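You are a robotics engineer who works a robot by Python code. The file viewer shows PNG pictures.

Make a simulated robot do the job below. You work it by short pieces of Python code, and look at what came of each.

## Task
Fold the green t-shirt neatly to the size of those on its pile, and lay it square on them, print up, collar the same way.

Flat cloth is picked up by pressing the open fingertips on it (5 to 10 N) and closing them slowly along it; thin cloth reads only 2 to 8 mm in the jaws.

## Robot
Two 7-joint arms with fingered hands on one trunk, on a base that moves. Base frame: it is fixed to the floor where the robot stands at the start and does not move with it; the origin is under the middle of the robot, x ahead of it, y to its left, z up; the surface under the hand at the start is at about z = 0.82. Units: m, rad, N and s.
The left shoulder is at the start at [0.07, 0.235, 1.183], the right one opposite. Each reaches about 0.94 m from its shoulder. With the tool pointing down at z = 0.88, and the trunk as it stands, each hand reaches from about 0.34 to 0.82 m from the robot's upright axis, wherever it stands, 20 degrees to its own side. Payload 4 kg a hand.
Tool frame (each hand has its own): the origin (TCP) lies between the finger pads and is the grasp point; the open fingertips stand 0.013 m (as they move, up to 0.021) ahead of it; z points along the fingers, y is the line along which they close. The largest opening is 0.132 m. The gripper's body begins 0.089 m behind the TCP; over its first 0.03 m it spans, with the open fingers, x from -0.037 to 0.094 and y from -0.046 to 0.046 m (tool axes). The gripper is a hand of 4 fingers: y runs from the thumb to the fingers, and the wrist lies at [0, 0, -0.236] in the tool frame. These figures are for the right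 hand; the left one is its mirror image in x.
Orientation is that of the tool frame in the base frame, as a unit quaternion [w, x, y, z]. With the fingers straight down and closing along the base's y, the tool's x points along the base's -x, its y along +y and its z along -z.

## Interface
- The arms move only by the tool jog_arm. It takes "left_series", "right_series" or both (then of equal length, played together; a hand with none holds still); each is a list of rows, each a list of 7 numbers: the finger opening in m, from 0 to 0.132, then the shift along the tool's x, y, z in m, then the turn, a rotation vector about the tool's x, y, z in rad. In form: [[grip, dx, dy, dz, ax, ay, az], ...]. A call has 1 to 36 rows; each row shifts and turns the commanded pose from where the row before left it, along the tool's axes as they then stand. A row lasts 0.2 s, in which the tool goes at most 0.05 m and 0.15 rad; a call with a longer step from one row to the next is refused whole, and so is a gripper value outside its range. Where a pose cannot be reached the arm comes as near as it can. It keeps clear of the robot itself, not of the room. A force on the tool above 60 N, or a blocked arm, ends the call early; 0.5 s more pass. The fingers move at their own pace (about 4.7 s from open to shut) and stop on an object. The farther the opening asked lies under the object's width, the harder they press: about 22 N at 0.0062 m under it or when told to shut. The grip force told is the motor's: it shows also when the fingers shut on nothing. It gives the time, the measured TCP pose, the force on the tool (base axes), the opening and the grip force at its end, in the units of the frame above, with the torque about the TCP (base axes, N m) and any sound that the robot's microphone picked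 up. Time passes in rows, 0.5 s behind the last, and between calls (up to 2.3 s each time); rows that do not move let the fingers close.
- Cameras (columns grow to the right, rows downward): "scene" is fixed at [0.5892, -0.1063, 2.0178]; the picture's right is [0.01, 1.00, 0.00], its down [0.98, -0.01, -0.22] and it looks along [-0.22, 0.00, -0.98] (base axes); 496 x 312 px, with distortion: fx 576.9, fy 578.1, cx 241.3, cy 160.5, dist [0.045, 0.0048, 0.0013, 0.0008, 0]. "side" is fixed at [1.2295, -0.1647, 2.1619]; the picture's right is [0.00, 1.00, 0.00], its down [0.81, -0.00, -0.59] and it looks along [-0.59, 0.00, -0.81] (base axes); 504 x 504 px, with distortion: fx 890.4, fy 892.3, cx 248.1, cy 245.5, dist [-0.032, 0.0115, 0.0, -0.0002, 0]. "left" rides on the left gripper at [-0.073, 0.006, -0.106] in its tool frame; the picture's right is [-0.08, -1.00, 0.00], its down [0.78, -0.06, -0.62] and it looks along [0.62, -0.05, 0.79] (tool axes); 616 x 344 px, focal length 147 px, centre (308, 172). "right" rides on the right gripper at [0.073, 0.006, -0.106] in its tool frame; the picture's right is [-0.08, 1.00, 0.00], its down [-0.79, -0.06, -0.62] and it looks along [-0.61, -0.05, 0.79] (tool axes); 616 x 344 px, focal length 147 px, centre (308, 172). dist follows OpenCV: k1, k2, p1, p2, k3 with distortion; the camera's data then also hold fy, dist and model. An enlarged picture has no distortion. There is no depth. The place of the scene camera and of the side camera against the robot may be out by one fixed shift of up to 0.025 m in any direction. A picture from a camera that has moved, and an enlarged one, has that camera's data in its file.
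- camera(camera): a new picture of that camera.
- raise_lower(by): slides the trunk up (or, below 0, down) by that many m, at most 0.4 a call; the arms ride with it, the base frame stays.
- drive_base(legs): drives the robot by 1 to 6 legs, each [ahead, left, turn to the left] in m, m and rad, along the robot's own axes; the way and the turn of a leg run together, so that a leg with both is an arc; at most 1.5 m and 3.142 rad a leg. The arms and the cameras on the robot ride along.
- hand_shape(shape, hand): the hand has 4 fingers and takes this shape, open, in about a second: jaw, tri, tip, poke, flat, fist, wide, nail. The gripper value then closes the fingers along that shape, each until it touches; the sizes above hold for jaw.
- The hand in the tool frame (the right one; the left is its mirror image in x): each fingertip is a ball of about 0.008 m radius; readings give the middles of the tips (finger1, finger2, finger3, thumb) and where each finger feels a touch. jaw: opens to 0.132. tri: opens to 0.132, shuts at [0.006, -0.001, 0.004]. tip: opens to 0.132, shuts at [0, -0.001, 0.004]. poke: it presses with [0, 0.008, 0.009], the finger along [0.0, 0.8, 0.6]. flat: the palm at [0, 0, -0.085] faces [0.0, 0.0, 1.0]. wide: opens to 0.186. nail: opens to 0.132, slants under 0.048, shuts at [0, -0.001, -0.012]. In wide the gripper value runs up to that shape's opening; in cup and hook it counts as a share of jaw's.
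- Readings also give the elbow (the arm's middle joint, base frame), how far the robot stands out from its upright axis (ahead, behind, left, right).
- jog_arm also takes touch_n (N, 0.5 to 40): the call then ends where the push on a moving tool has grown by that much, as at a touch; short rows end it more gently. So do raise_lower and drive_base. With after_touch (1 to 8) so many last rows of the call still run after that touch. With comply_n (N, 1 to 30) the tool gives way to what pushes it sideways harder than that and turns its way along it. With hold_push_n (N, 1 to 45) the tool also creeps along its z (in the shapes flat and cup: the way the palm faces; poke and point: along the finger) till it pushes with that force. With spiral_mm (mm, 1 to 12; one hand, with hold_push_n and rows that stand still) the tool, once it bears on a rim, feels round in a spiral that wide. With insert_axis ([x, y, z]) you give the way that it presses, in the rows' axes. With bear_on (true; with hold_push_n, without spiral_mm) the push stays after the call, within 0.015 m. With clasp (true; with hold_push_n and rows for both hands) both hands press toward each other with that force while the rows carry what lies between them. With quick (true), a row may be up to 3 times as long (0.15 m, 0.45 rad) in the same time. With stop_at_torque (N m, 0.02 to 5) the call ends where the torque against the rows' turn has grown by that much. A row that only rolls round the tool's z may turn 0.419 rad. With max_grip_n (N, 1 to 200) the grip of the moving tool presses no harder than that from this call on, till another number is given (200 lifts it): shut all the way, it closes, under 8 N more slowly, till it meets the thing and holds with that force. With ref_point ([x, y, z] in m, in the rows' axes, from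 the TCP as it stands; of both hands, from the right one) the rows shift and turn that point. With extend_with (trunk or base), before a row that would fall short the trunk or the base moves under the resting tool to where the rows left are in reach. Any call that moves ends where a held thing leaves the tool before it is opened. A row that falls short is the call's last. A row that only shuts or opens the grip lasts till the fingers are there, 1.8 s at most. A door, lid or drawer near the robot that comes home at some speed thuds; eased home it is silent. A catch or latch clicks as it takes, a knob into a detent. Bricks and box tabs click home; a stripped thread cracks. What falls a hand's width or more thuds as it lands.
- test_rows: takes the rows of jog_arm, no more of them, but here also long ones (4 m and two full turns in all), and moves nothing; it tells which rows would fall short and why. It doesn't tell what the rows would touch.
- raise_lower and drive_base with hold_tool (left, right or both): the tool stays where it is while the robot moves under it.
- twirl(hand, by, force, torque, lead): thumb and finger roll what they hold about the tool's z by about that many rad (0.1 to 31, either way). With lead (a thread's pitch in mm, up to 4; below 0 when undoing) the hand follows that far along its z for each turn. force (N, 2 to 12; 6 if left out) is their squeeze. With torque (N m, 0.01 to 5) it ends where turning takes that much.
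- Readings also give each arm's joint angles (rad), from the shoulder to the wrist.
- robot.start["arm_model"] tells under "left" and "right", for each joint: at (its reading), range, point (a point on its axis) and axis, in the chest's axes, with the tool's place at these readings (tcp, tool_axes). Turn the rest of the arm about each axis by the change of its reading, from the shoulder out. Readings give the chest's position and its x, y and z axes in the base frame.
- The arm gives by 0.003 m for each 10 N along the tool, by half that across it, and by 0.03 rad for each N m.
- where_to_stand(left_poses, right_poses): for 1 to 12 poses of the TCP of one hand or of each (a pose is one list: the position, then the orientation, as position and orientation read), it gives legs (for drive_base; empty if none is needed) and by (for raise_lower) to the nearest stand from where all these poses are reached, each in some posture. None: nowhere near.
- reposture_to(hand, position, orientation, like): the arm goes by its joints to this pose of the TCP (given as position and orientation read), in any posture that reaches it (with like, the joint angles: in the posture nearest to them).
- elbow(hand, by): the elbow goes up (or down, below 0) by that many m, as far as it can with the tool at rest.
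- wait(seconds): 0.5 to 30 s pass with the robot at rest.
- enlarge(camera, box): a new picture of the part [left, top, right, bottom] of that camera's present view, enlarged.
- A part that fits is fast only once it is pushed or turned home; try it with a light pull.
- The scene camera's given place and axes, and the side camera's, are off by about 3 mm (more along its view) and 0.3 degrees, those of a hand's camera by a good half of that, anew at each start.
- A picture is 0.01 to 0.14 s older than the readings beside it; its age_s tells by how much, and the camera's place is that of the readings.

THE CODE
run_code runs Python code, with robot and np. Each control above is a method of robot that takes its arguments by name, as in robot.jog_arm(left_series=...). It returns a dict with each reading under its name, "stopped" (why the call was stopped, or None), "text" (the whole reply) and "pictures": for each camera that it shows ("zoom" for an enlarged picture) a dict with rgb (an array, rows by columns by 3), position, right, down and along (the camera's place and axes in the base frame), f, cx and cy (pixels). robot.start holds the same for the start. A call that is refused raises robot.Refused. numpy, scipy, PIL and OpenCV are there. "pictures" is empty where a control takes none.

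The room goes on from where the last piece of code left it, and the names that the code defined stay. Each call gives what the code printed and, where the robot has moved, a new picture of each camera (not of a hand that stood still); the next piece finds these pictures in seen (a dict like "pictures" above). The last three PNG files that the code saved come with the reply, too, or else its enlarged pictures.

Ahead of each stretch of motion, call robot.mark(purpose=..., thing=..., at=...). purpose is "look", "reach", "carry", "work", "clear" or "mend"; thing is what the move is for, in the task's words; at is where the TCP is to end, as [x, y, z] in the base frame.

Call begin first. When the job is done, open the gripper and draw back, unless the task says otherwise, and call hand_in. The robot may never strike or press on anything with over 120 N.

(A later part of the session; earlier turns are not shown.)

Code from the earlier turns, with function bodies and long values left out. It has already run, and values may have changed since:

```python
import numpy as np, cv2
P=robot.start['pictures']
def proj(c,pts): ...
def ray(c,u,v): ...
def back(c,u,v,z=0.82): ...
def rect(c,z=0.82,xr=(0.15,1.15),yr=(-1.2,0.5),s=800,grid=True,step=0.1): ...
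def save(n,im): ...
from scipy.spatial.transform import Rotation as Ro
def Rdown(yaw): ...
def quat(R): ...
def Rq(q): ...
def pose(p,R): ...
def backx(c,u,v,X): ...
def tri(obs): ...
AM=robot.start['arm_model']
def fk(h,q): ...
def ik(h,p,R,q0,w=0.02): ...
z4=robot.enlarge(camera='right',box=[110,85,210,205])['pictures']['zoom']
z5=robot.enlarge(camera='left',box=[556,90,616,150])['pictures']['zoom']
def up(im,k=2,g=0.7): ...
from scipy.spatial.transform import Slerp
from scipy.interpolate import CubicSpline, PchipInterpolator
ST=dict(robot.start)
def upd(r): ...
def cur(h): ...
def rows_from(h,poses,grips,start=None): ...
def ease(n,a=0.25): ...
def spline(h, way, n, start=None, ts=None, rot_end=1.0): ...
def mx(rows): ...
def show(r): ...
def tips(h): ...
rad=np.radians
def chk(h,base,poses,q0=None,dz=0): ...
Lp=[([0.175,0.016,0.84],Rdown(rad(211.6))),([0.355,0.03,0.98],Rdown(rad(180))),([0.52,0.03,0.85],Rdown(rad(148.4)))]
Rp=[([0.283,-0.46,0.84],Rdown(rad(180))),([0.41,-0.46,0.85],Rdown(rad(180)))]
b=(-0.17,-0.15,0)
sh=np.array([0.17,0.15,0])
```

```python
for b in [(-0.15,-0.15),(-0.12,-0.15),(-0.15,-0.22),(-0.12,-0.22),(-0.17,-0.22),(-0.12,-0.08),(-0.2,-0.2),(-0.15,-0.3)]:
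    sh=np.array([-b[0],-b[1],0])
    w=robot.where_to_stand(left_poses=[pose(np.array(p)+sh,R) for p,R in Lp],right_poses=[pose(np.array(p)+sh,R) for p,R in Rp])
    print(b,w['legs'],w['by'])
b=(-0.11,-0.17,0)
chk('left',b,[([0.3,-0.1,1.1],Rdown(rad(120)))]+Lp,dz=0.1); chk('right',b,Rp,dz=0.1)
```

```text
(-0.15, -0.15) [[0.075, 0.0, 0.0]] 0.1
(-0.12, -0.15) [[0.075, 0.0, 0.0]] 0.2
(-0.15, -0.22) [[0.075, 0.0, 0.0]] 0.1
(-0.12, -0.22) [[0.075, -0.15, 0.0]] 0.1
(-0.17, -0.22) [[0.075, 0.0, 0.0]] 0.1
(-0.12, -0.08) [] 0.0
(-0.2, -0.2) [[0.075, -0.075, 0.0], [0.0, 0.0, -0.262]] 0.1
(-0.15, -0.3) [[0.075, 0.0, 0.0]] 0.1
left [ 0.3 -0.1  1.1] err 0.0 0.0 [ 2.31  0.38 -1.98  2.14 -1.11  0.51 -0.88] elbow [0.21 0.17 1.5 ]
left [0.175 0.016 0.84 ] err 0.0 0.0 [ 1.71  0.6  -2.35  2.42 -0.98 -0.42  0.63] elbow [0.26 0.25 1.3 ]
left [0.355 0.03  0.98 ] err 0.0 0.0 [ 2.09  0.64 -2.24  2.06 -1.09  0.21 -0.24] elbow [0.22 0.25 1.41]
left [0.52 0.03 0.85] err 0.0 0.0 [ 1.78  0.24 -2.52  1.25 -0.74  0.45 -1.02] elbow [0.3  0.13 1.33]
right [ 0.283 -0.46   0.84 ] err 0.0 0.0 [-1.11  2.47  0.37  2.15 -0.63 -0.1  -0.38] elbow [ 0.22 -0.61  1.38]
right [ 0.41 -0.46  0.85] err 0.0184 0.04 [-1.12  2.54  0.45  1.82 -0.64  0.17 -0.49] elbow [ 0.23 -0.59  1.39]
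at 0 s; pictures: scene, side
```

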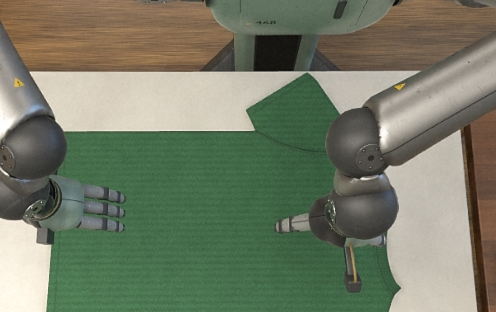

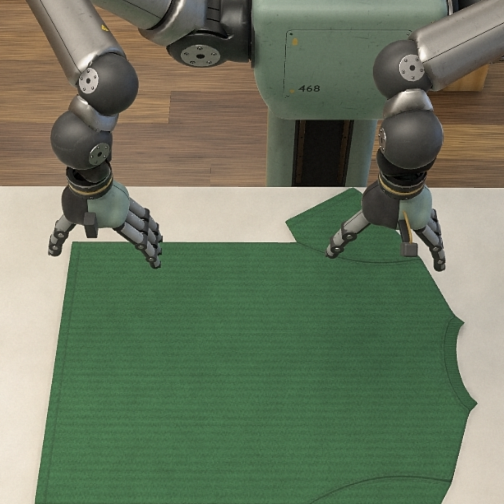

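```python
import time
def rot(a,t):
    K=np.array([[0,-a[2],a[1]],[a[2],0,-a[0]],[-a[1],a[0],0]]); return np.eye(3)+np.sin(t)*K+(1-np.cos(t))*K@K
MD={h:dict(P=np.array(AM[h]['point']),A=np.array(AM[h]['axis'])/np.linalg.norm(AM[h]['axis'],axis=1)[:,None],at=np.array(AM[h]['at']),T=np.array(AM[h]['tool_axes']).T,tcp=np.array(AM[h]['tcp']),rg=np.array(AM[h]['range'])) for h in AM}
def fk(h,q):
    m=MD[h]; R=np.eye(3); t=np.zeros(3); pts=np.zeros((7,3)); axs=np.zeros((7,3))
    for i in range(7):
        p=m['P'][i]; a=m['A'][i]; pts[i]=R@p+t; axs[i]=R@a
        Ri=rot(a,q[i]-m['at'][i]); t=t+R@(p-Ri@p); R=R@Ri
    return R@m['tcp']+t,R@m['T'],pts,axs
def ik(h,p,R,q0,mar=0.05,it=60):
    rg=MD[h]['rg']; lo=rg[:,0]+mar; hi=rg[:,1]-mar; q=np.clip(np.array(q0,float),lo,hi)
    for k in range(it):
        pp,RR,pts,axs=fk(h,q); e=np.r_[p-pp,0.3*Ro.from_matrix(R@RR.T).as_rotvec()]
        J=np.r_[np.cross(axs,pp-pts).T,0.3*axs.T]
        g=0.3*(np.maximum(0,lo+0.25-q)-np.maximum(0,q-hi+0.25))
        if np.linalg.norm(e)<2e-4 and k>6: break
        W=np.ones(7)
        for _ in range(3):
            Jw=J*W; Ji=Jw.T@np.linalg.inv(Jw@Jw.T+1e-4*np.eye(6)); dq=Ji@e+W*(g-Ji@(Jw@g))*(k<it-15)
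            bad=((q<=lo+1e-6)&(dq<0))|((q>=hi-1e-6)&(dq>0))
            if not bad.any(): break
            W[bad]=0
        dq*=min(1,0.3/max(1e-9,np.abs(dq).max())); q=np.clip(q+dq,lo,hi)
    pp,RR,_,_=fk(h,q)
    return q,np.linalg.norm(p-pp),Ro.from_matrix(R@RR.T).magnitude()
t0=time.time()
for name,h,seed in (('R flipped','right',[-0.8,2.4,0.4,2,-0.8,0.2,-0.4]),('R normal','right',[2.1,0.6,-2.2,2,-1.0,0.2,-0.4]),('L','left',[2.1,0.6,-2.2,2,-1.0,0.2,-0.4])):
    print(name)
    for x in np.arange(0.25,0.81,0.07):
        s=''
        for y in np.arange(-0.8,0.81,0.08):
            q,e,a=ik(h,np.array([x,y,0.84-1.183]),Rdown(rad(180)),seed); s+='#' if e<0.002 and a<0.02 else '.'
        print('%.2f'%x,s)
print(time.time()-t0)
b=(-0.12,-0.08,0)
chk('left',b,[([0.3,-0.1,1.1],Rdown(rad(120)))]+Lp); chk('right',b,Rp); chk('right',b,Rp,q0=[2.1,0.6,-2.2,2,-1.0,0.2,-0.4])
```

```text
R flipped
0.25 #####................
0.32 #######..............
0.39 ########.............
0.46 .#######.............
0.53 ..#####..............
0.60 ....##...............
0.67 .....................
0.74 .....................
R normal
0.25 #####.....###........
0.32 #####.#.#####........
0.39 #############........
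0.46 .############........
0.53 ..##########.........
0.60 ...#########.........
0.67 ....#######..........
0.74 .....................
L
0.25 ........###.....#####
0.32 ........#####.#.#####
0.39 ........#########.###
0.46 ........############.
0.53 .........##########..
0.60 .........#########...
0.67 ..........#######....
0.74 .....................
4.650783538818359
left [ 0.3 -0.1  1.1] err 0.0 0.0 [ 2.42  0.15 -1.85  1.82 -1.21  0.78 -0.93] elbow [0.18 0.18 1.44]
left [0.175 0.016 0.84 ] err 0.0014 0.003 [ 1.64  0.43 -1.77  2.46 -1.42 -0.09  1.  ] elbow [0.27 0.27 1.2 ]
left [0.355 0.03  0.98 ] err 0.0001 0.0 [ 2.08  0.48 -1.88  1.94 -1.35  0.4  -0.14] elbow [0.23 0.29 1.33]
left [0.52 0.03 0.85] err 0.0 0.0 [ 1.82  0.16 -2.2   1.17 -1.12  0.45 -1.09] elbow [0.29 0.19 1.25]
right [ 0.283 -0.46   0.84 ] err 0.0 0.0 [-0.66  2.21  0.21  2.17 -0.85  0.13 -0.64] elbow [ 0.1  -0.59  1.33]
right [ 0.41 -0.46  0.85] err 0.0 0.0 [-0.92  2.41  0.43  1.73 -0.84  0.36 -0.71] elbow [ 0.18 -0.54  1.32]
right [ 0.283 -0.46   0.84 ] err 0.0 0.0 [ 2.15  1.22 -2.39  2.14 -1.25  0.03 -0.73] elbow [ 0.08 -0.63  1.24]
right [ 0.41 -0.46  0.85] err 0.0 0.0 [ 2.    0.91 -2.29  1.68 -1.17  0.22 -0.85] elbow [ 0.16 -0.57  1.26]
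at 0 s; pictures: none, as the robot has not moved
```

```python
robot.mark(purpose='reach',thing='green t-shirt, near sleeve and near hem corner',at=[0.283,-0.46,0.84])
r=upd(robot.drive_base(legs=[[-0.145,-0.08,0.0]])); show(r)
try:
    r=upd(robot.reposture_to(hand='right',position=[0.283,-0.46,0.95],orientation=quat(Rdown(rad(180))),like=[2.2,0.9,-2.25,2.05,-1.2,0.2,-0.7])); show(r)
except robot.Refused as e: print('refused',e)
print(r['text'])
```

```text
t 2.0 stopped None
left [0.3379, -0.0464, 1.1234] yaw 89.9 z [-0.008  0.008 -1.   ] F [0.0, 0.4, -0.2] w 0.1319 g 0.0 q [2.492, 0.188, -2.04, 1.679, -1.227, 0.871, -1.719]
right [0.3088, -0.4508, 1.095] yaw 89.8 z [ 0.002 -0.002 -1.   ] F [0.0, 0.1, 0.0] w 0.1319 g 0.1 q [-0.279, 2.377, 0.464, 1.93, -1.304, 0.724, 0.773]
base [-0.1421, -0.0776, -0.001] chest [-0.1414, -0.0826, 1.1829]
t 8.7 stopped None
left [0.3382, -0.046, 1.1233] yaw 90.0 z [-0.008  0.008 -1.   ] F [-0.3, 0.2, -0.1] w 0.1319 g 0.1 q [2.494, 0.188, -2.04, 1.681, -1.225, 0.871, -1.717]
right [0.2831, -0.4598, 0.9496] yaw 179.8 z [ 0.  0. -1.] F [-0.1, -0.1, -0.1] w 0.1319 g 0.0 q [2.361, 1.173, -2.262, 2.103, -1.475, 0.267, -0.728]
base [-0.1419, -0.0776, -0.001] chest [-0.1406, -0.0823, 1.1829]
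time_s: 8.7
left_position: [0.3382, -0.046, 1.1233]
left_orientation: [-0.004, 0.0, 1.0, 0.004]
left_wrist_force: [-0.3, 0.2, -0.1]
left_torque: [-0.04, -0.04, 0.0]
left_gripper_width: 0.1319
left_grasp_force: 0.1
left_shape: jaw
left_fingertips: [[-0.0233, 0.0737, 0.0048], [-0.0002, 0.0743, 0.005], [0.023, 0.0737, 0.0046], [0.0001, -0.076, 0.0043]]
left_joint angles: [2.494, 0.188, -2.04, 1.681, -1.225, 0.871, -1.717]
left_elbow: [0.1468, 0.1921, 1.451]
right_position: [0.2831, -0.4598, 0.9496]
right_orientation: [0.0, -0.706, 0.708, 0.0]
right_wrist_force: [-0.1, -0.1, -0.1]
right_torque: [0.01, -0.01, 0.0]
right_gripper_width: 0.1319
right_grasp_force: 0.0
right_shape: jaw
right_fingertips: [[0.0224, 0.0746, 0.0043], [-0.0002, 0.074, 0.005], [-0.0229, 0.0737, 0.0057], [0.0, -0.0753, 0.004]]
right_joint angles: [2.361, 1.173, -2.262, 2.103, -1.475, 0.267, -0.728]
right_elbow: [0.0499, -0.6272, 1.2811]
trunk travel left (down, up): [-0.662, 0.278]
robot x, y, heading: [-0.1419, -0.0776, -0.001]
stands out: [0.58, 0.29, 0.34, 0.63]
chest position: [-0.1406, -0.0823, 1.1829]
chest axes: [[1.0, -0.0014, -0.003], [0.0014, 1.0, 0.0014], [0.003, -0.0014, 1.0]]
at 9 s; pictures: scene, right, left, side
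```

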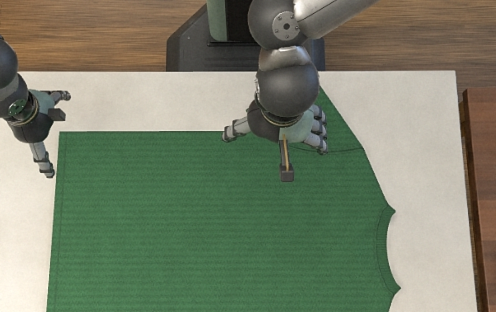

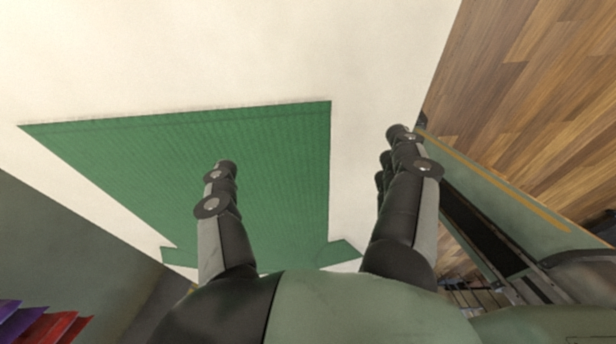

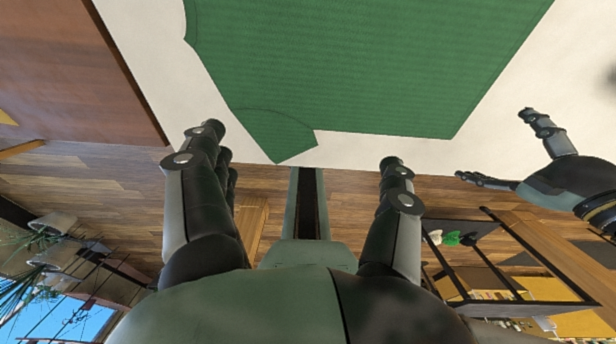

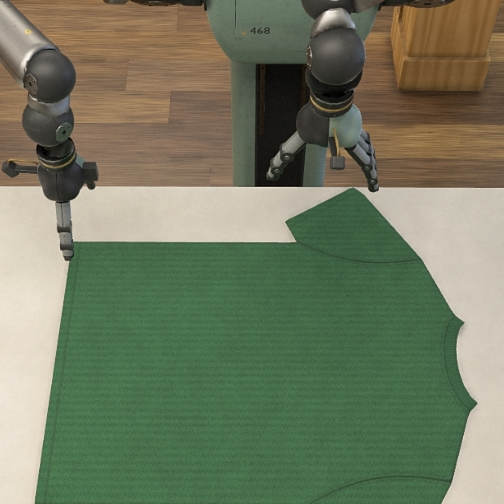

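```python
S1=dict(seen)
print('hem near',back(seen['right'],331,100.5),'hem far',back(seen['right'],17,125))
print('A',back(seen['left'],277,164),'B',back(seen['left'],318,145),'hem',back(seen['left'],452,139))
save('a.png',rect(seen['right'],xr=(0.08,0.9),yr=(-0.6,0.27),s=1100,step=0.05))
save('b.png',rect(seen['left'],xr=(0.08,0.6),yr=(-0.55,0.27),s=1200,step=0.05))
A=np.array([0.117,0.043]); B=np.array([0.200,-0.092]); e=(B-A)/np.linalg.norm(B-A); nin=np.array([-e[1],e[0]])
G=A+e*0.05; pL=G+nin*(0.007+0.029); print(pL,nin,np.degrees(np.arctan2(nin[1],nin[0])))
yawL=np.arctan2(nin[1],nin[0])+np.pi
n=20
pl=spline('left',[(np.r_[pL+[0.03,-0.01],0.95],Rdown(rad(190))),(np.r_[pL,0.865],Rdown(yawL))],n)
pr=spline('right',[([0.284,-0.458,0.865],Rdown(rad(180)))],n)
g=np.maximum(0.04,0.132-0.0055*np.arange(1,n+1))
Lr=rows_from('left',pl,g); Rr=rows_from('right',pr,g); print(mx(Lr),mx(Rr))
print(robot.test_rows(left_series=Lr,right_series=Rr)['text'])
```

```text
hem near [ 0.24782923 -0.48019652  0.82      ] hem far [ 0.75548242 -0.48420665  0.82      ]
A [0.11369636 0.04538461 0.82      ] B [ 0.19685326 -0.08543355  0.82      ] hem [ 0.2492899 -0.4830578  0.82     ]
[0.17385476 0.01926109] [0.8518749  0.52374531] 31.5838165181591
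(np.float64(0.0245), np.float64(0.149)) (np.float64(0.0056), np.float64(0.0))
every row is in reach
left fingertips at the last pose, as now bent (base frame): [[0.098, 0.0, 0.86], [0.11, -0.019, 0.86], [0.122, -0.039, 0.86], [0.238, 0.059, 0.861]]
right fingertips at the last pose, as now bent (base frame): [[0.21, -0.482, 0.861], [0.21, -0.459, 0.861], [0.21, -0.436, 0.861], [0.359, -0.458, 0.862]]
at 9 s; pictures: scene, side, a.png, b.png
```

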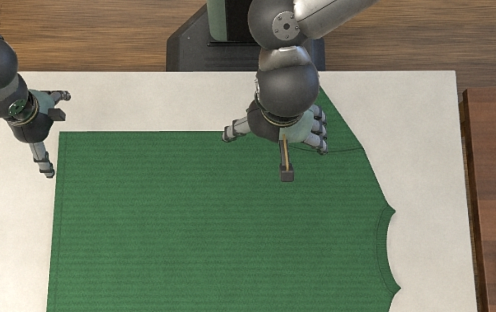

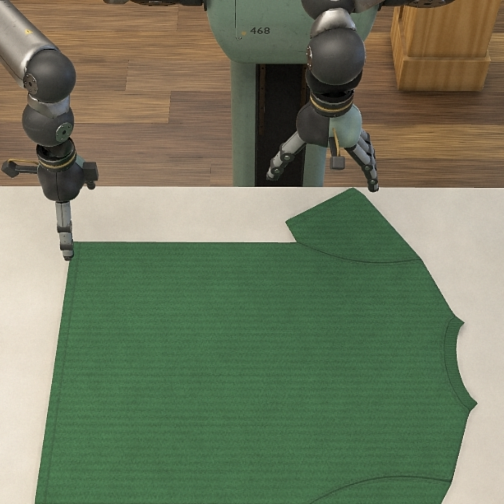

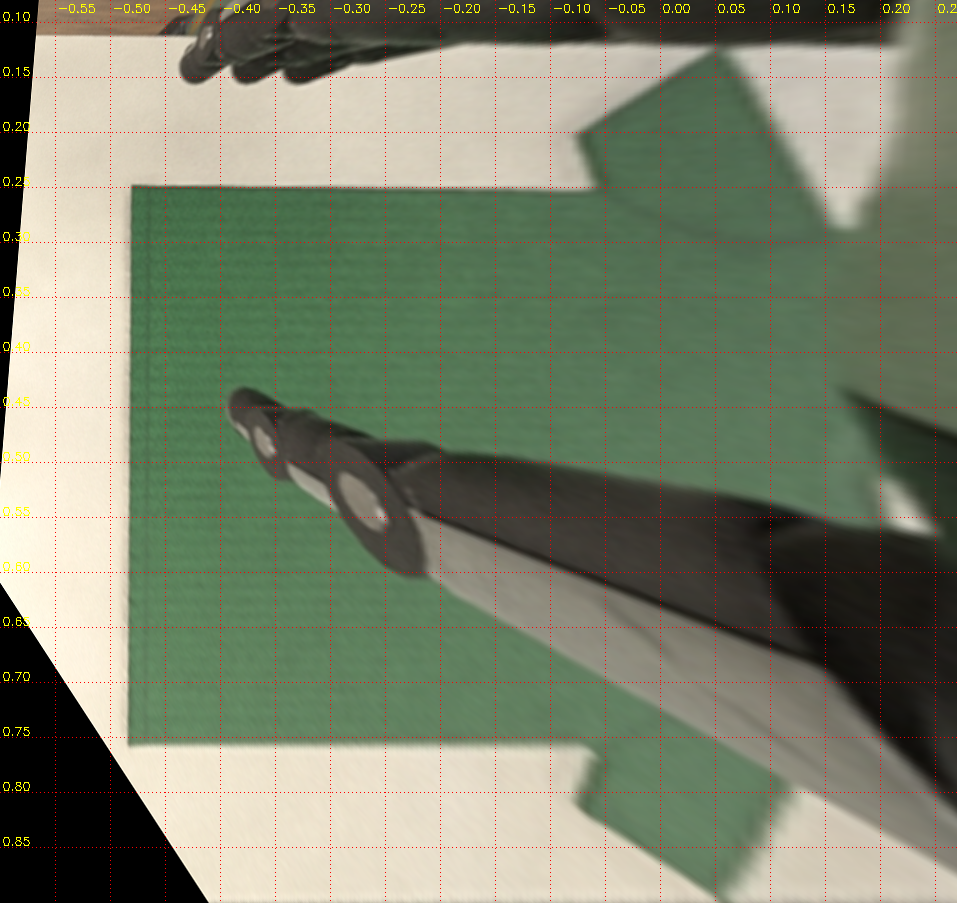

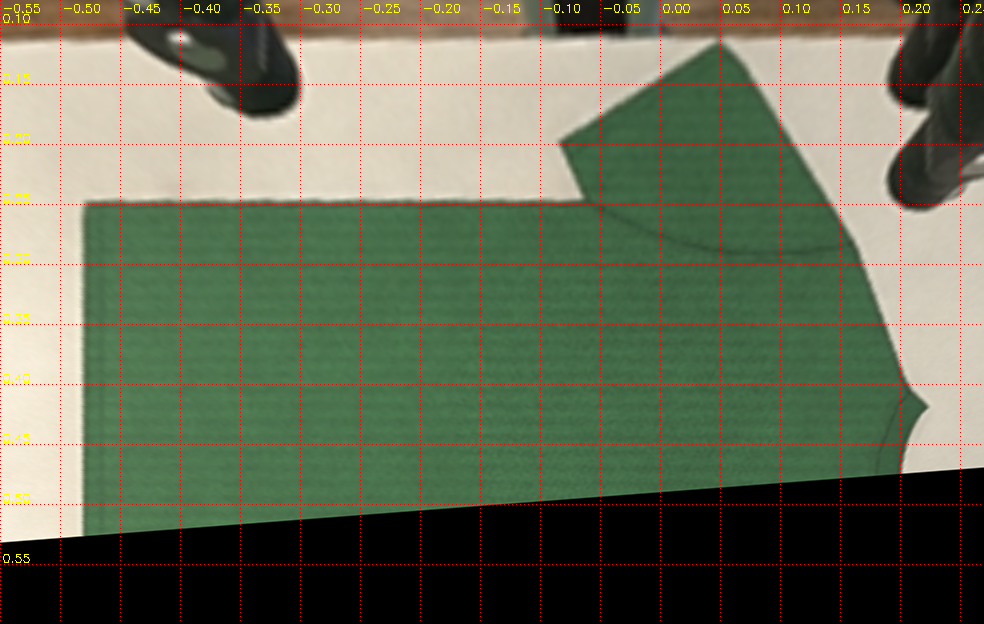

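```python
A=np.array([0.115,0.047]); B=np.array([0.198,-0.086]); e=(B-A)/np.linalg.norm(B-A); nin=np.array([-e[1],e[0]])
G=A+e*0.052; pL=G+nin*(0.007+0.029); yawL=np.arctan2(nin[1],nin[0])+np.pi
n=21
pl=spline('left',[(np.r_[pL+[0.03,-0.01],0.95],Rdown(rad(190))),(np.r_[pL,0.862],Rdown(yawL))],n)
pr=spline('right',[([0.284,-0.448,0.862],Rdown(rad(180)))],n)
g=np.maximum(0.04,0.132-0.0055*np.arange(1,n+1))
robot.mark(purpose='reach',thing='green t-shirt, near sleeve and near hem corner',at=[float(pL[0]),float(pL[1]),0.84])
r=upd(robot.jog_arm(left_series=rows_from('left',pl,g),right_series=rows_from('right',pr,g))); show(r)
print(r['left_fingertips'],r['right_fingertips']); print(tips('left'),tips('right'))
```

```text
t 14.0 stopped None
left [0.1727, 0.0221, 0.8621] yaw -148.4 z [ 0.002 -0.001 -1.   ] F [0.0, 0.0, -0.1] w 0.0395 g 0.0 q [1.979, 0.417, -2.021, 2.47, -1.112, 0.023, 0.955]
right [0.2839, -0.4485, 0.8618] yaw -179.6 z [-0.001  0.001 -1.   ] F [0.2, 0.0, 0.0] w 0.0403 g 0.1 q [2.166, 1.143, -2.335, 2.098, -1.269, 0.098, -0.702]
base [-0.1419, -0.0776, -0.001] chest [-0.1407, -0.0819, 1.1828]
[[-0.0231, 0.0276, 0.0043], [-0.0004, 0.0278, 0.0046], [0.023, 0.0276, 0.0056], [0.0, -0.0306, 0.0032]] [[0.0232, 0.0275, 0.005], [0.0, 0.0288, 0.0047], [-0.023, 0.0285, 0.005], [0.0003, -0.0299, 0.003]]
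[[ 0.13709671  0.02731467  0.85773276]
 [ 0.14881805  0.00787342  0.85747219]
 [ 0.16124802 -0.01195525  0.85651323]
 [ 0.19877111  0.03812646  0.85892986]] [[ 0.25655755 -0.47188673  0.85680583]
 [ 0.25509408 -0.44869694  0.85714057]
 [ 0.25523113 -0.42569499  0.85687277]
 [ 0.31379709 -0.44858443  0.85875747]]
at 14 s; pictures: scene, right, left, side
```

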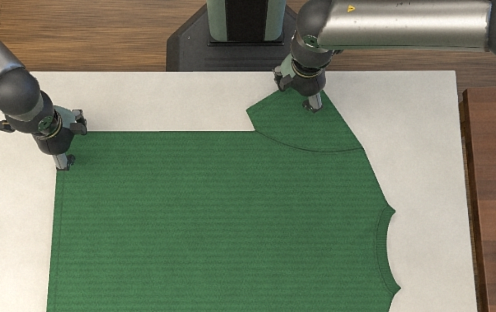

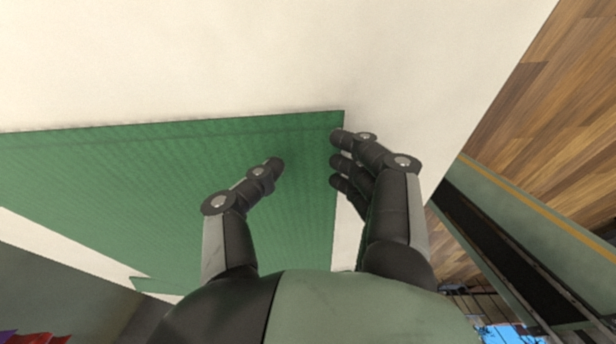

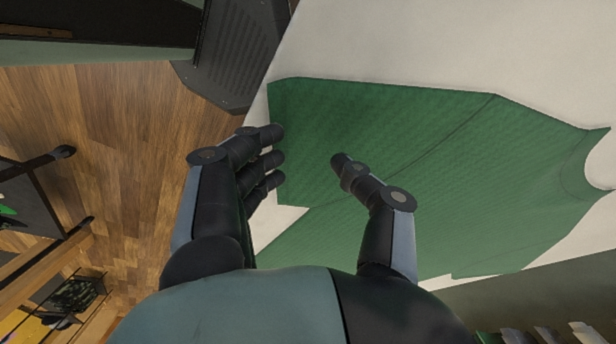

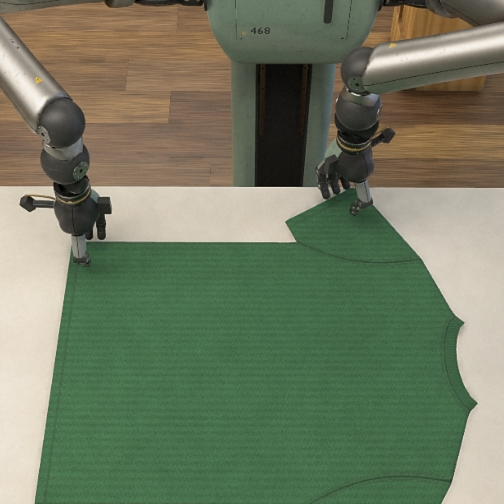

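```python
def overlay(c,pts,k=2,box=None,col=(255,0,0)):
    im=up(c['rgb'],k,0.75).copy()
    for u,v in proj(c,np.array(pts)):
        if np.isfinite(u): cv2.circle(im,(int(round((u+0.5)*k)),int(round((v+0.5)*k))),4,col,-1)
    if box: im=im[box[1]*k:box[3]*k,box[0]*k:box[2]*k]
    return im
ims=[]
for h in ('left','right'):
    t=tips(h); t0=t.copy(); t0[:,2]=0.822
    ims.append(overlay(seen[h],np.r_[t,t0],k=4,box=(230,60,400,230)))
save('a.png',np.hstack(ims))
print(back(seen['right'],344,110),back(seen['left'],267,82),back(seen['left'],278,204))
print(tri([(seen['right'],344,110),(S1['right'],331,100.5),(S1['left'],452,139)]), tri([(seen['left'],278,204),(S1['left'],318,145)]))
```

```text
[ 0.24744838 -0.47971483  0.82      ] [0.11073342 0.04711688 0.82      ] [ 0.19804759 -0.09139353  0.82      ]
[ 0.24873098 -0.48069652  0.8222864 ] [ 0.19725327 -0.08605144  0.82320719]
at 14 s; pictures: a.png
```

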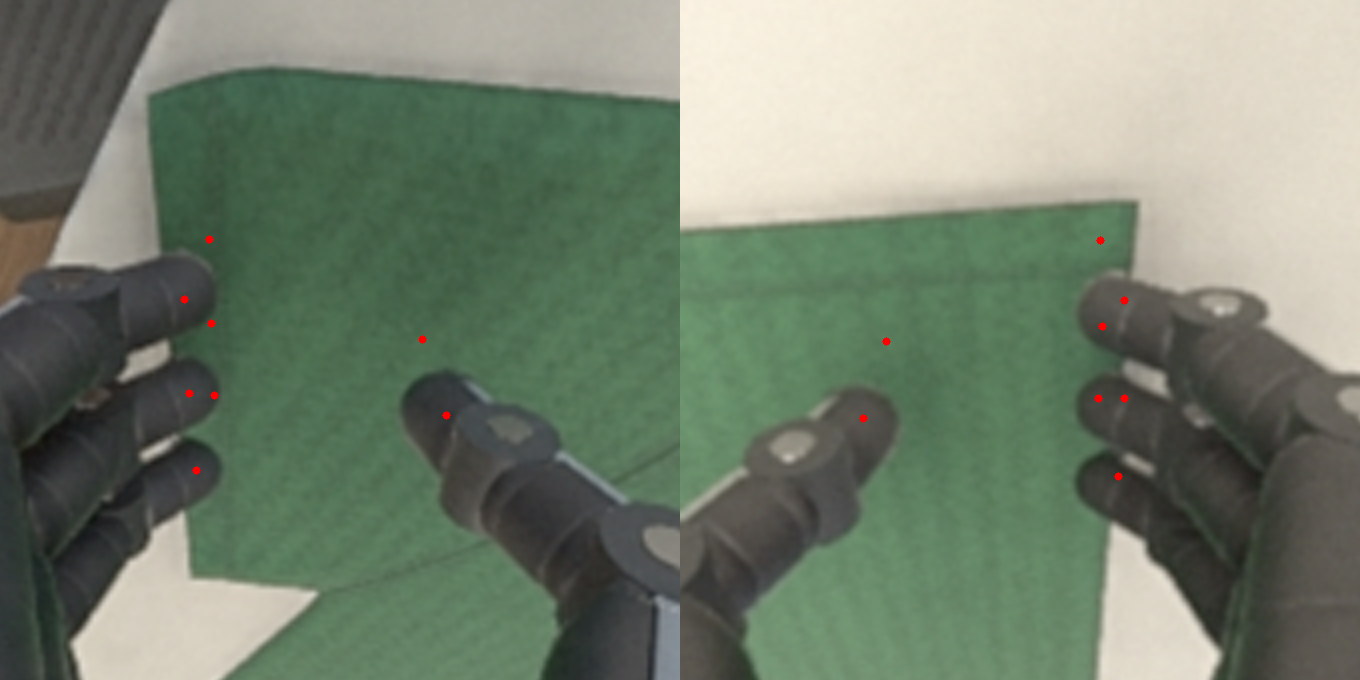

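```python
def tilt(R,ax,a): return R@Ro.from_rotvec(np.eye(3)[ax]*a).as_matrix()
n=5
ser={}
for h,yw in (('left',yawL),('right',np.pi)):
    p,R=cur(h); ser[h+'_series']=rows_from(h,[(np.r_[p[:2],z],tilt(Rdown(yw),0,-0.03*min(1,(i+1)/3))) for i,z in enumerate([0.855,0.847,0.841,0.837,0.834,0.831])],[0.04]*6)
r=upd(robot.jog_arm(touch_n=3,**ser)); show(r); print(tips('left'),tips('right'))
print({k:v for k,v in r.items() if 'touch' in k})
```

```text
t 15.8 stopped stopped in row 5 (right hand): the force on the tool changed by as much as was asked; the commanded pose now lies on the row's line, as far along as the tool got
left [0.1725, 0.023, 0.8409] yaw -147.6 z [-0.025 -0.016 -1.   ] F [0.3, 0.3, -0.1] w 0.0395 g 0.1 q [1.916, 0.431, -2.058, 2.431, -1.093, -0.024, 0.909]
right [0.2843, -0.4485, 0.8403] yaw 179.8 z [-0.025  0.    -1.   ] F [-0.4, 0.0, 1.3] w 0.0403 g 0.0 q [2.065, 1.129, -2.293, 2.056, -1.255, 0.075, -0.707]
base [-0.1419, -0.0776, -0.001] chest [-0.1408, -0.0818, 1.1836]
[[ 0.13672579  0.02767866  0.83741061]
 [ 0.14869888  0.00839182  0.83712273]
 [ 0.161367   -0.01128355  0.83612354]
 [ 0.19825779  0.03931897  0.83679789]] [[ 0.25661613 -0.47162195  0.83600248]
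 [ 0.25538981 -0.44841837  0.83633464]
 [ 0.25574712 -0.4254193   0.83602627]
 [ 0.31419739 -0.44898472  0.83593752]]
{}
at 16 s; pictures: scene, right, left, side
```

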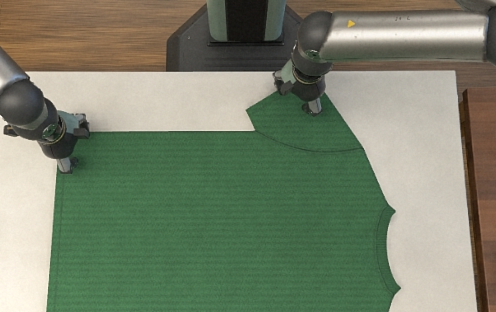

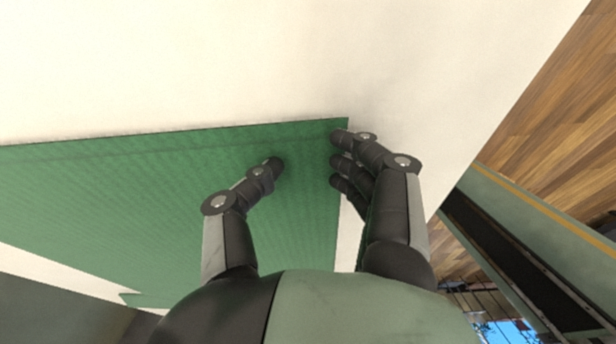

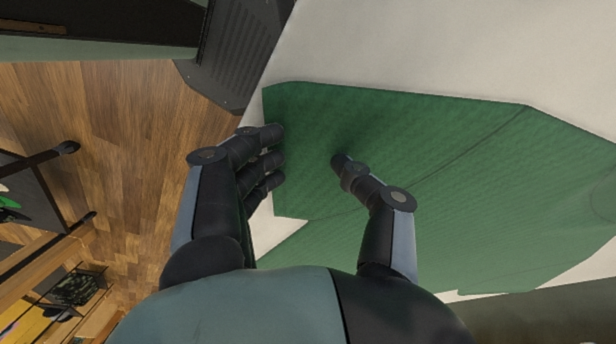

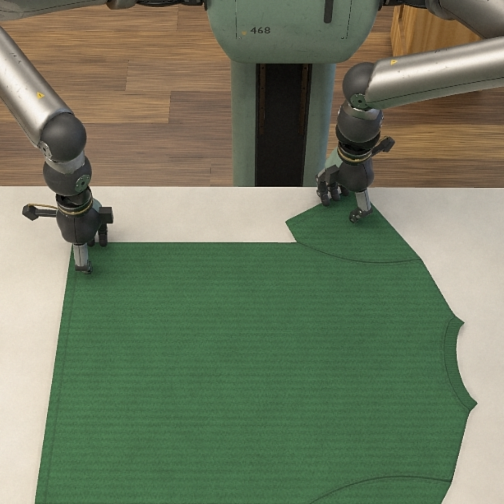

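```python
def pinch_rows(h,g0,fixed='thumb',still=5,step=0.004,share=1.0,tail=2):
    p,R=cur(h); y=R[:,1].copy(); y[2]=0; y/=np.linalg.norm(y); sg={'thumb':-1,'fingers':1,None:0}[fixed]*share
    n=int(np.ceil(g0/step-1e-6)); gs=[g0]*still+list(np.linspace(g0,0,n+1)[1:])+[0]*tail
    return rows_from(h,[(p+sg*y*(g0-g)/2,R) for g in gs],gs)
robot.mark(purpose='reach',thing='green t-shirt, pinch near sleeve and near hem corner',at=[0.19,0.033,0.838])
r=upd(robot.jog_arm(left_series=pinch_rows('left',0.04),right_series=pinch_rows('right',0.04),hold_push_n=7)); show(r); print(r['text'])
save('a.png',np.hstack([up(r['pictures'][h]['rgb'][60:230,230:400],4) for h in ('left','right')]) if r['pictures'] else np.hstack([up(robot.camera(camera=h)['pictures'][h]['rgb'][60:230,230:400],4) for h in ('left','right')]))
```

```text
t 19.7 stopped None
left [0.1887, 0.0315, 0.8334] yaw -147.6 z [-0.025 -0.02  -0.999] F [-1.5, -1.2, 9.3] w 0.0053 g 22.0 q [1.901, 0.473, -2.084, 2.384, -1.087, -0.026, 0.817]
right [0.3029, -0.4485, 0.8387] yaw 179.8 z [-0.03  -0.001 -1.   ] F [-1.5, 0.1, 8.1] w 0.0053 g 22.0 q [2.035, 1.08, -2.279, 1.983, -1.237, 0.099, -0.731]
base [-0.1419, -0.0776, -0.001] chest [-0.1422, -0.0815, 1.1837]
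time_s: 19.7
left_position: [0.1887, 0.0315, 0.8334]
left_orientation: [0.015, 0.876, -0.482, -0.006]
left_wrist_force: [-1.5, -1.2, 9.3]
left_mean force: [-1.42, -1.19, 8.84]
left_torque: [-0.11, 0.11, -0.01]
left_gripper_width: 0.0053
left_grasp_force: 22.0
left_shape: jaw
left_fingertips: [[-0.0228, 0.0004, 0.0023], [-0.0003, 0.0121, 0.0036], [0.0234, 0.0027, 0.0017], [-0.0002, -0.0051, 0.0005]]
left_joint angles: [1.901, 0.473, -2.084, 2.384, -1.087, -0.026, 0.817]
left_elbow: [0.2361, 0.2881, 1.2729]
right_position: [0.3029, -0.4485, 0.8387]
right_orientation: [-0.011, -0.706, 0.708, 0.01]
right_wrist_force: [-1.5, 0.1, 8.1]
right_mean force: [-1.73, 0.27, 7.47]
right_torque: [0.0, 0.07, 0.03]
right_gripper_width: 0.0053
right_grasp_force: 22.0
right_shape: jaw
right_fingertips: [[0.0225, 0.0026, 0.0021], [-0.0003, 0.0145, 0.0047], [-0.0231, 0.005, 0.0027], [0.0002, -0.0041, 0.0001]]
right_joint angles: [2.035, 1.08, -2.279, 1.983, -1.237, 0.099, -0.731]
right_elbow: [0.0991, -0.6119, 1.2479]
left joints allow a turn about the tool's z of: [3.84, -2.094]
right joints allow a turn about the tool's z of: [3.665, -2.269]
trunk travel left (down, up): [-0.663, 0.277]
robot x, y, heading: [-0.1419, -0.0776, -0.001]
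stands out: [0.51, 0.29, 0.45, 0.61]
chest position: [-0.1422, -0.0815, 1.1837]
chest axes: [[1.0, -0.0014, -0.0017], [0.0014, 1.0, 0.0008], [0.0017, -0.0008, 1.0]]
at 20 s; pictures: scene, right, left, side, a.png
```

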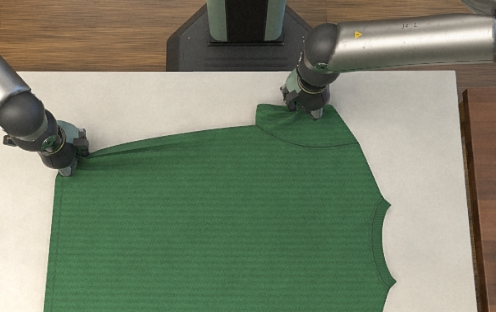

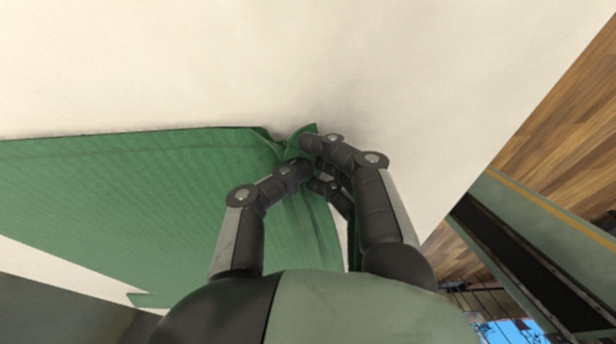

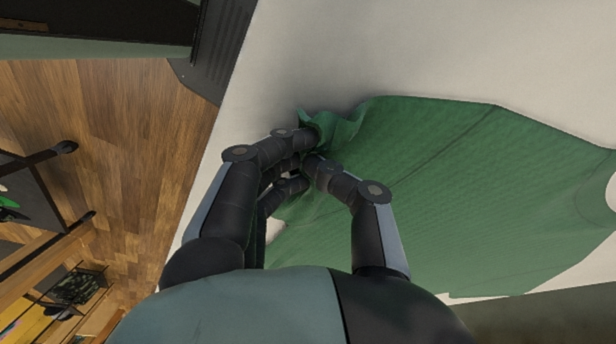

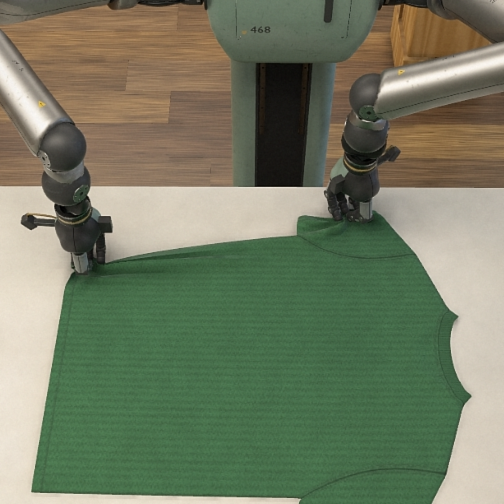

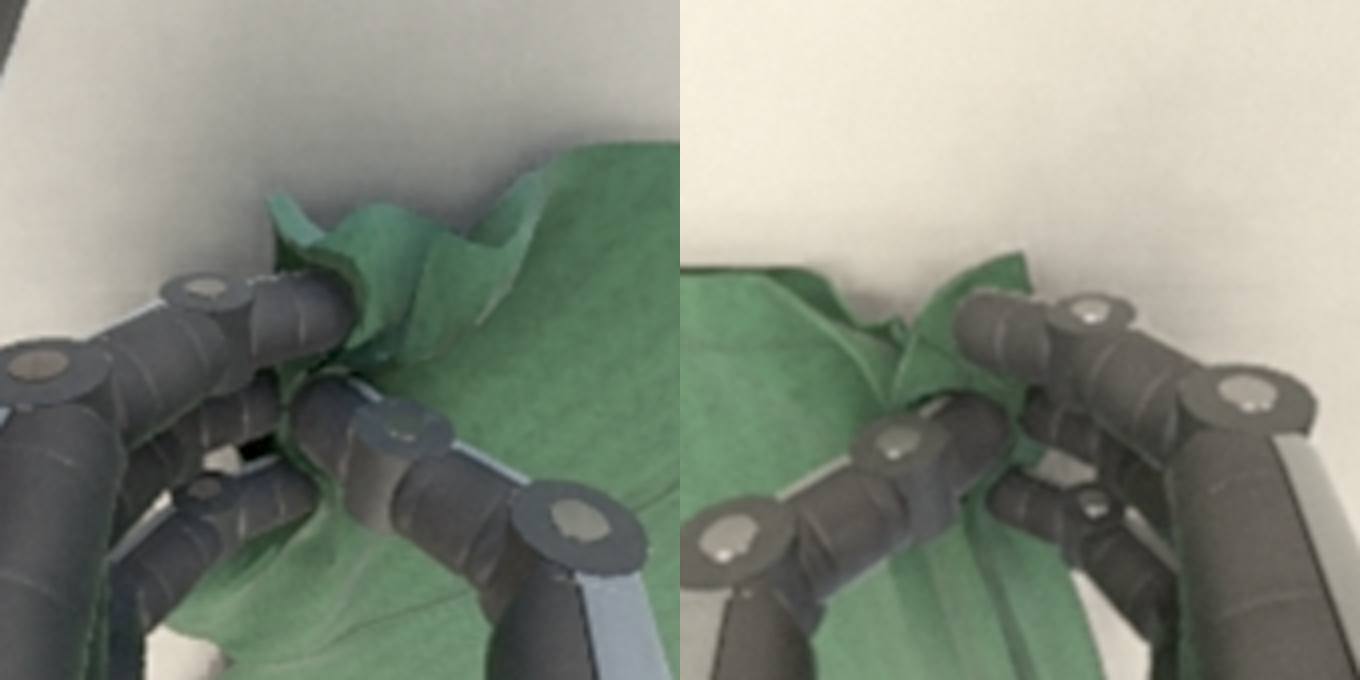

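```python
def fixcam(c,d):
    c=dict(c); c['position']=np.array(c['position'])+d; return c
DS=np.array([-0.002,0.010,0.0]); DC=np.array([-0.011,0.012,0.0])
def views(z=0.823,xr=(0.08,0.78),yr=(-0.56,0.28),s=1300,names=('side','scene')):
    for nme in names:
        c=robot.camera(camera=nme)['pictures'][nme]
        save('v_%s.png'%nme,rect(fixcam(c,DS if nme=='side' else DC),z=z,xr=xr,yr=yr,s=s,step=0.05))
views()
zz=robot.enlarge(camera='right',box=[230,100,390,230])['pictures']['zoom']
zl=robot.enlarge(camera='left',box=[230,80,390,230])['pictures']['zoom']
save('a.png',np.vstack([up(zz['rgb'],1.5),up(zl['rgb'],1.5)]))
```

```text
at 20 s; pictures: v_side.png, v_scene.png, a.png
```

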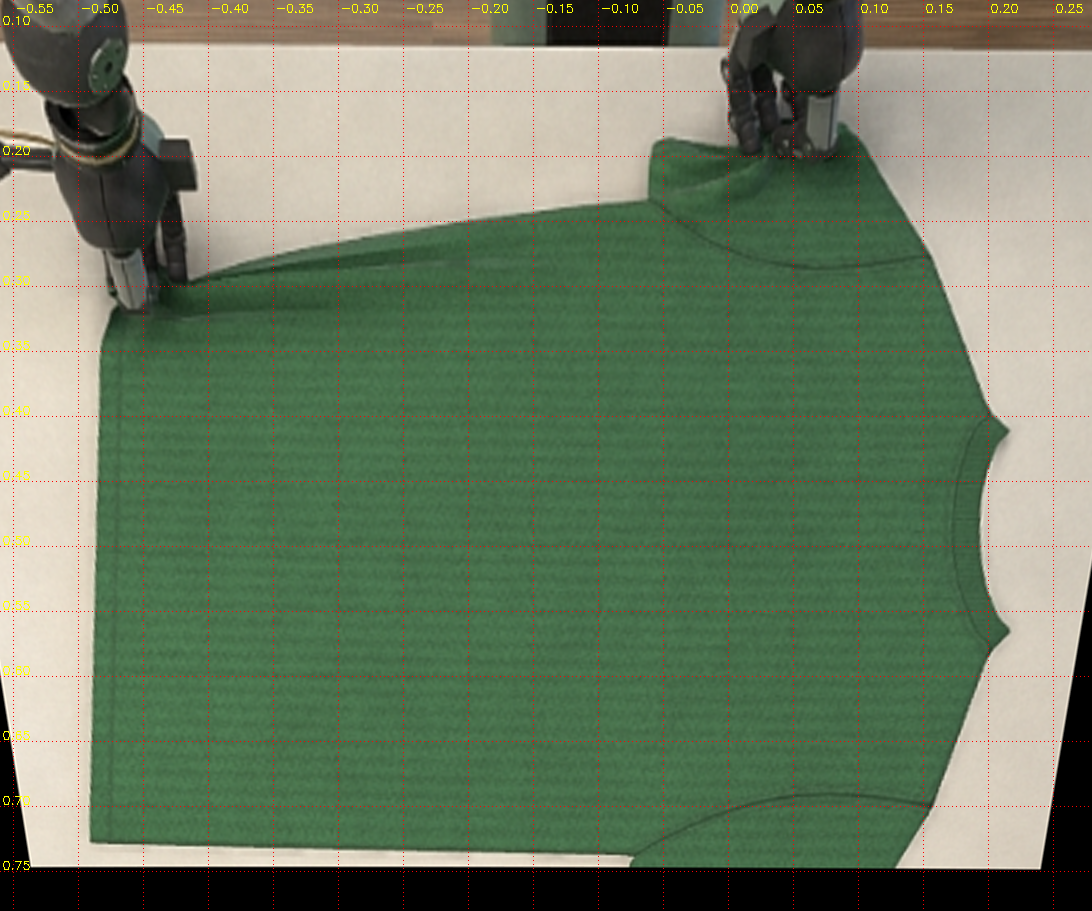

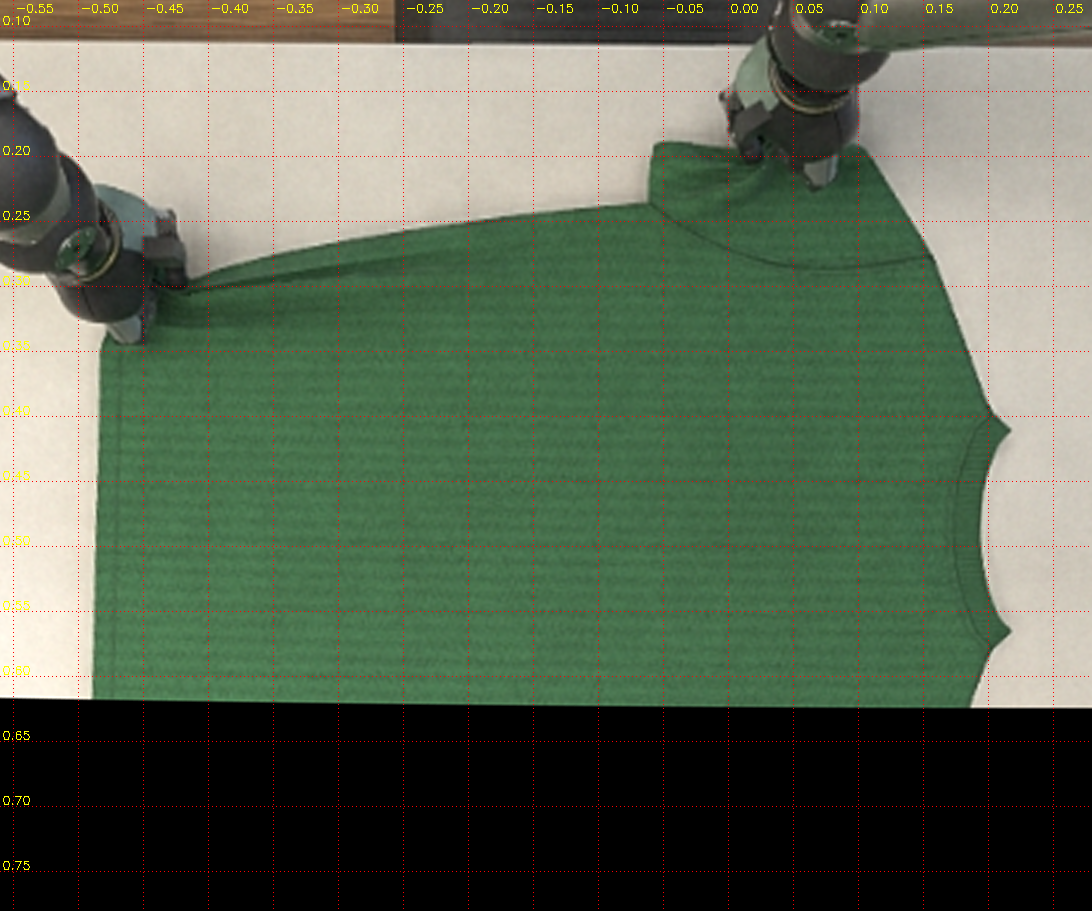

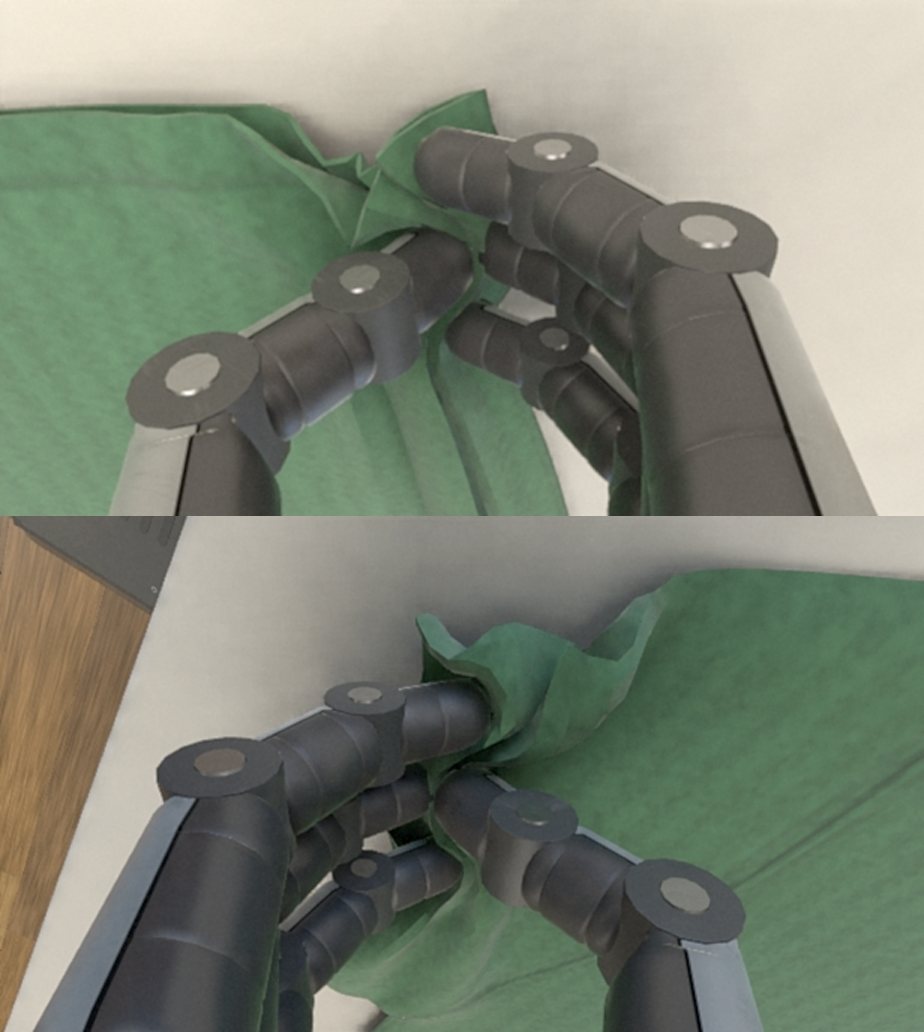

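```python
def Rt(yaw,lean,axis=(0,1,0)):
    # hand body leaning about a base axis (+ about +y: body toward +x)
    return Ro.from_rotvec(np.array(axis,float)*lean).as_matrix()@Rdown(yaw)
n=11
pL0,_=cur('left'); pR0,_=cur('right')
pl=spline('left',[([0.25,0.03,0.915],Rt(rad(200),0)),([0.345,0.027,0.972],Rt(rad(180),rad(5)))],n)
pr=spline('right',[([0.312,-0.449,0.856],Rt(rad(180),0.05)),([0.337,-0.449,0.868],Rt(rad(180),rad(10)))],n)
Lr=rows_from('left',pl,[0]*n); Rr=rows_from('right',pr,[0]*n); print(mx(Lr),mx(Rr))
robot.mark(purpose='work',thing='green t-shirt, fold the near side in',at=[0.49,0.025,0.85])
r=upd(robot.jog_arm(left_series=Lr,right_series=Rr)); show(r)
views(names=('side',))
zz=robot.enlarge(camera='right',box=[200,70,420,230])['pictures']['zoom']
save('a.png',up(zz['rgb'],1.8))
```

```text
(np.float64(0.0278), np.float64(0.078)) (np.float64(0.0076), np.float64(0.022))
t 22.4 stopped None
left [0.3463, 0.0272, 0.9692] yaw -179.9 z [-0.085  0.008 -0.996] F [-0.4, -0.4, -0.6] w 0.0 g 22.1 q [2.155, 0.396, -2.054, 1.834, -1.227, 0.534, -0.187]
right [0.3379, -0.4495, 0.8647] yaw 179.9 z [-0.168  0.002 -0.986] F [-0.2, 1.0, 0.2] w 0.0 g 22.1 q [2.016, 0.906, -2.253, 1.728, -1.335, 0.33, -0.838]
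base [-0.142, -0.0775, -0.001] chest [-0.1399, -0.0819, 1.1833]
at 23 s; pictures: scene, right, left, side, v_side.png, a.png
```

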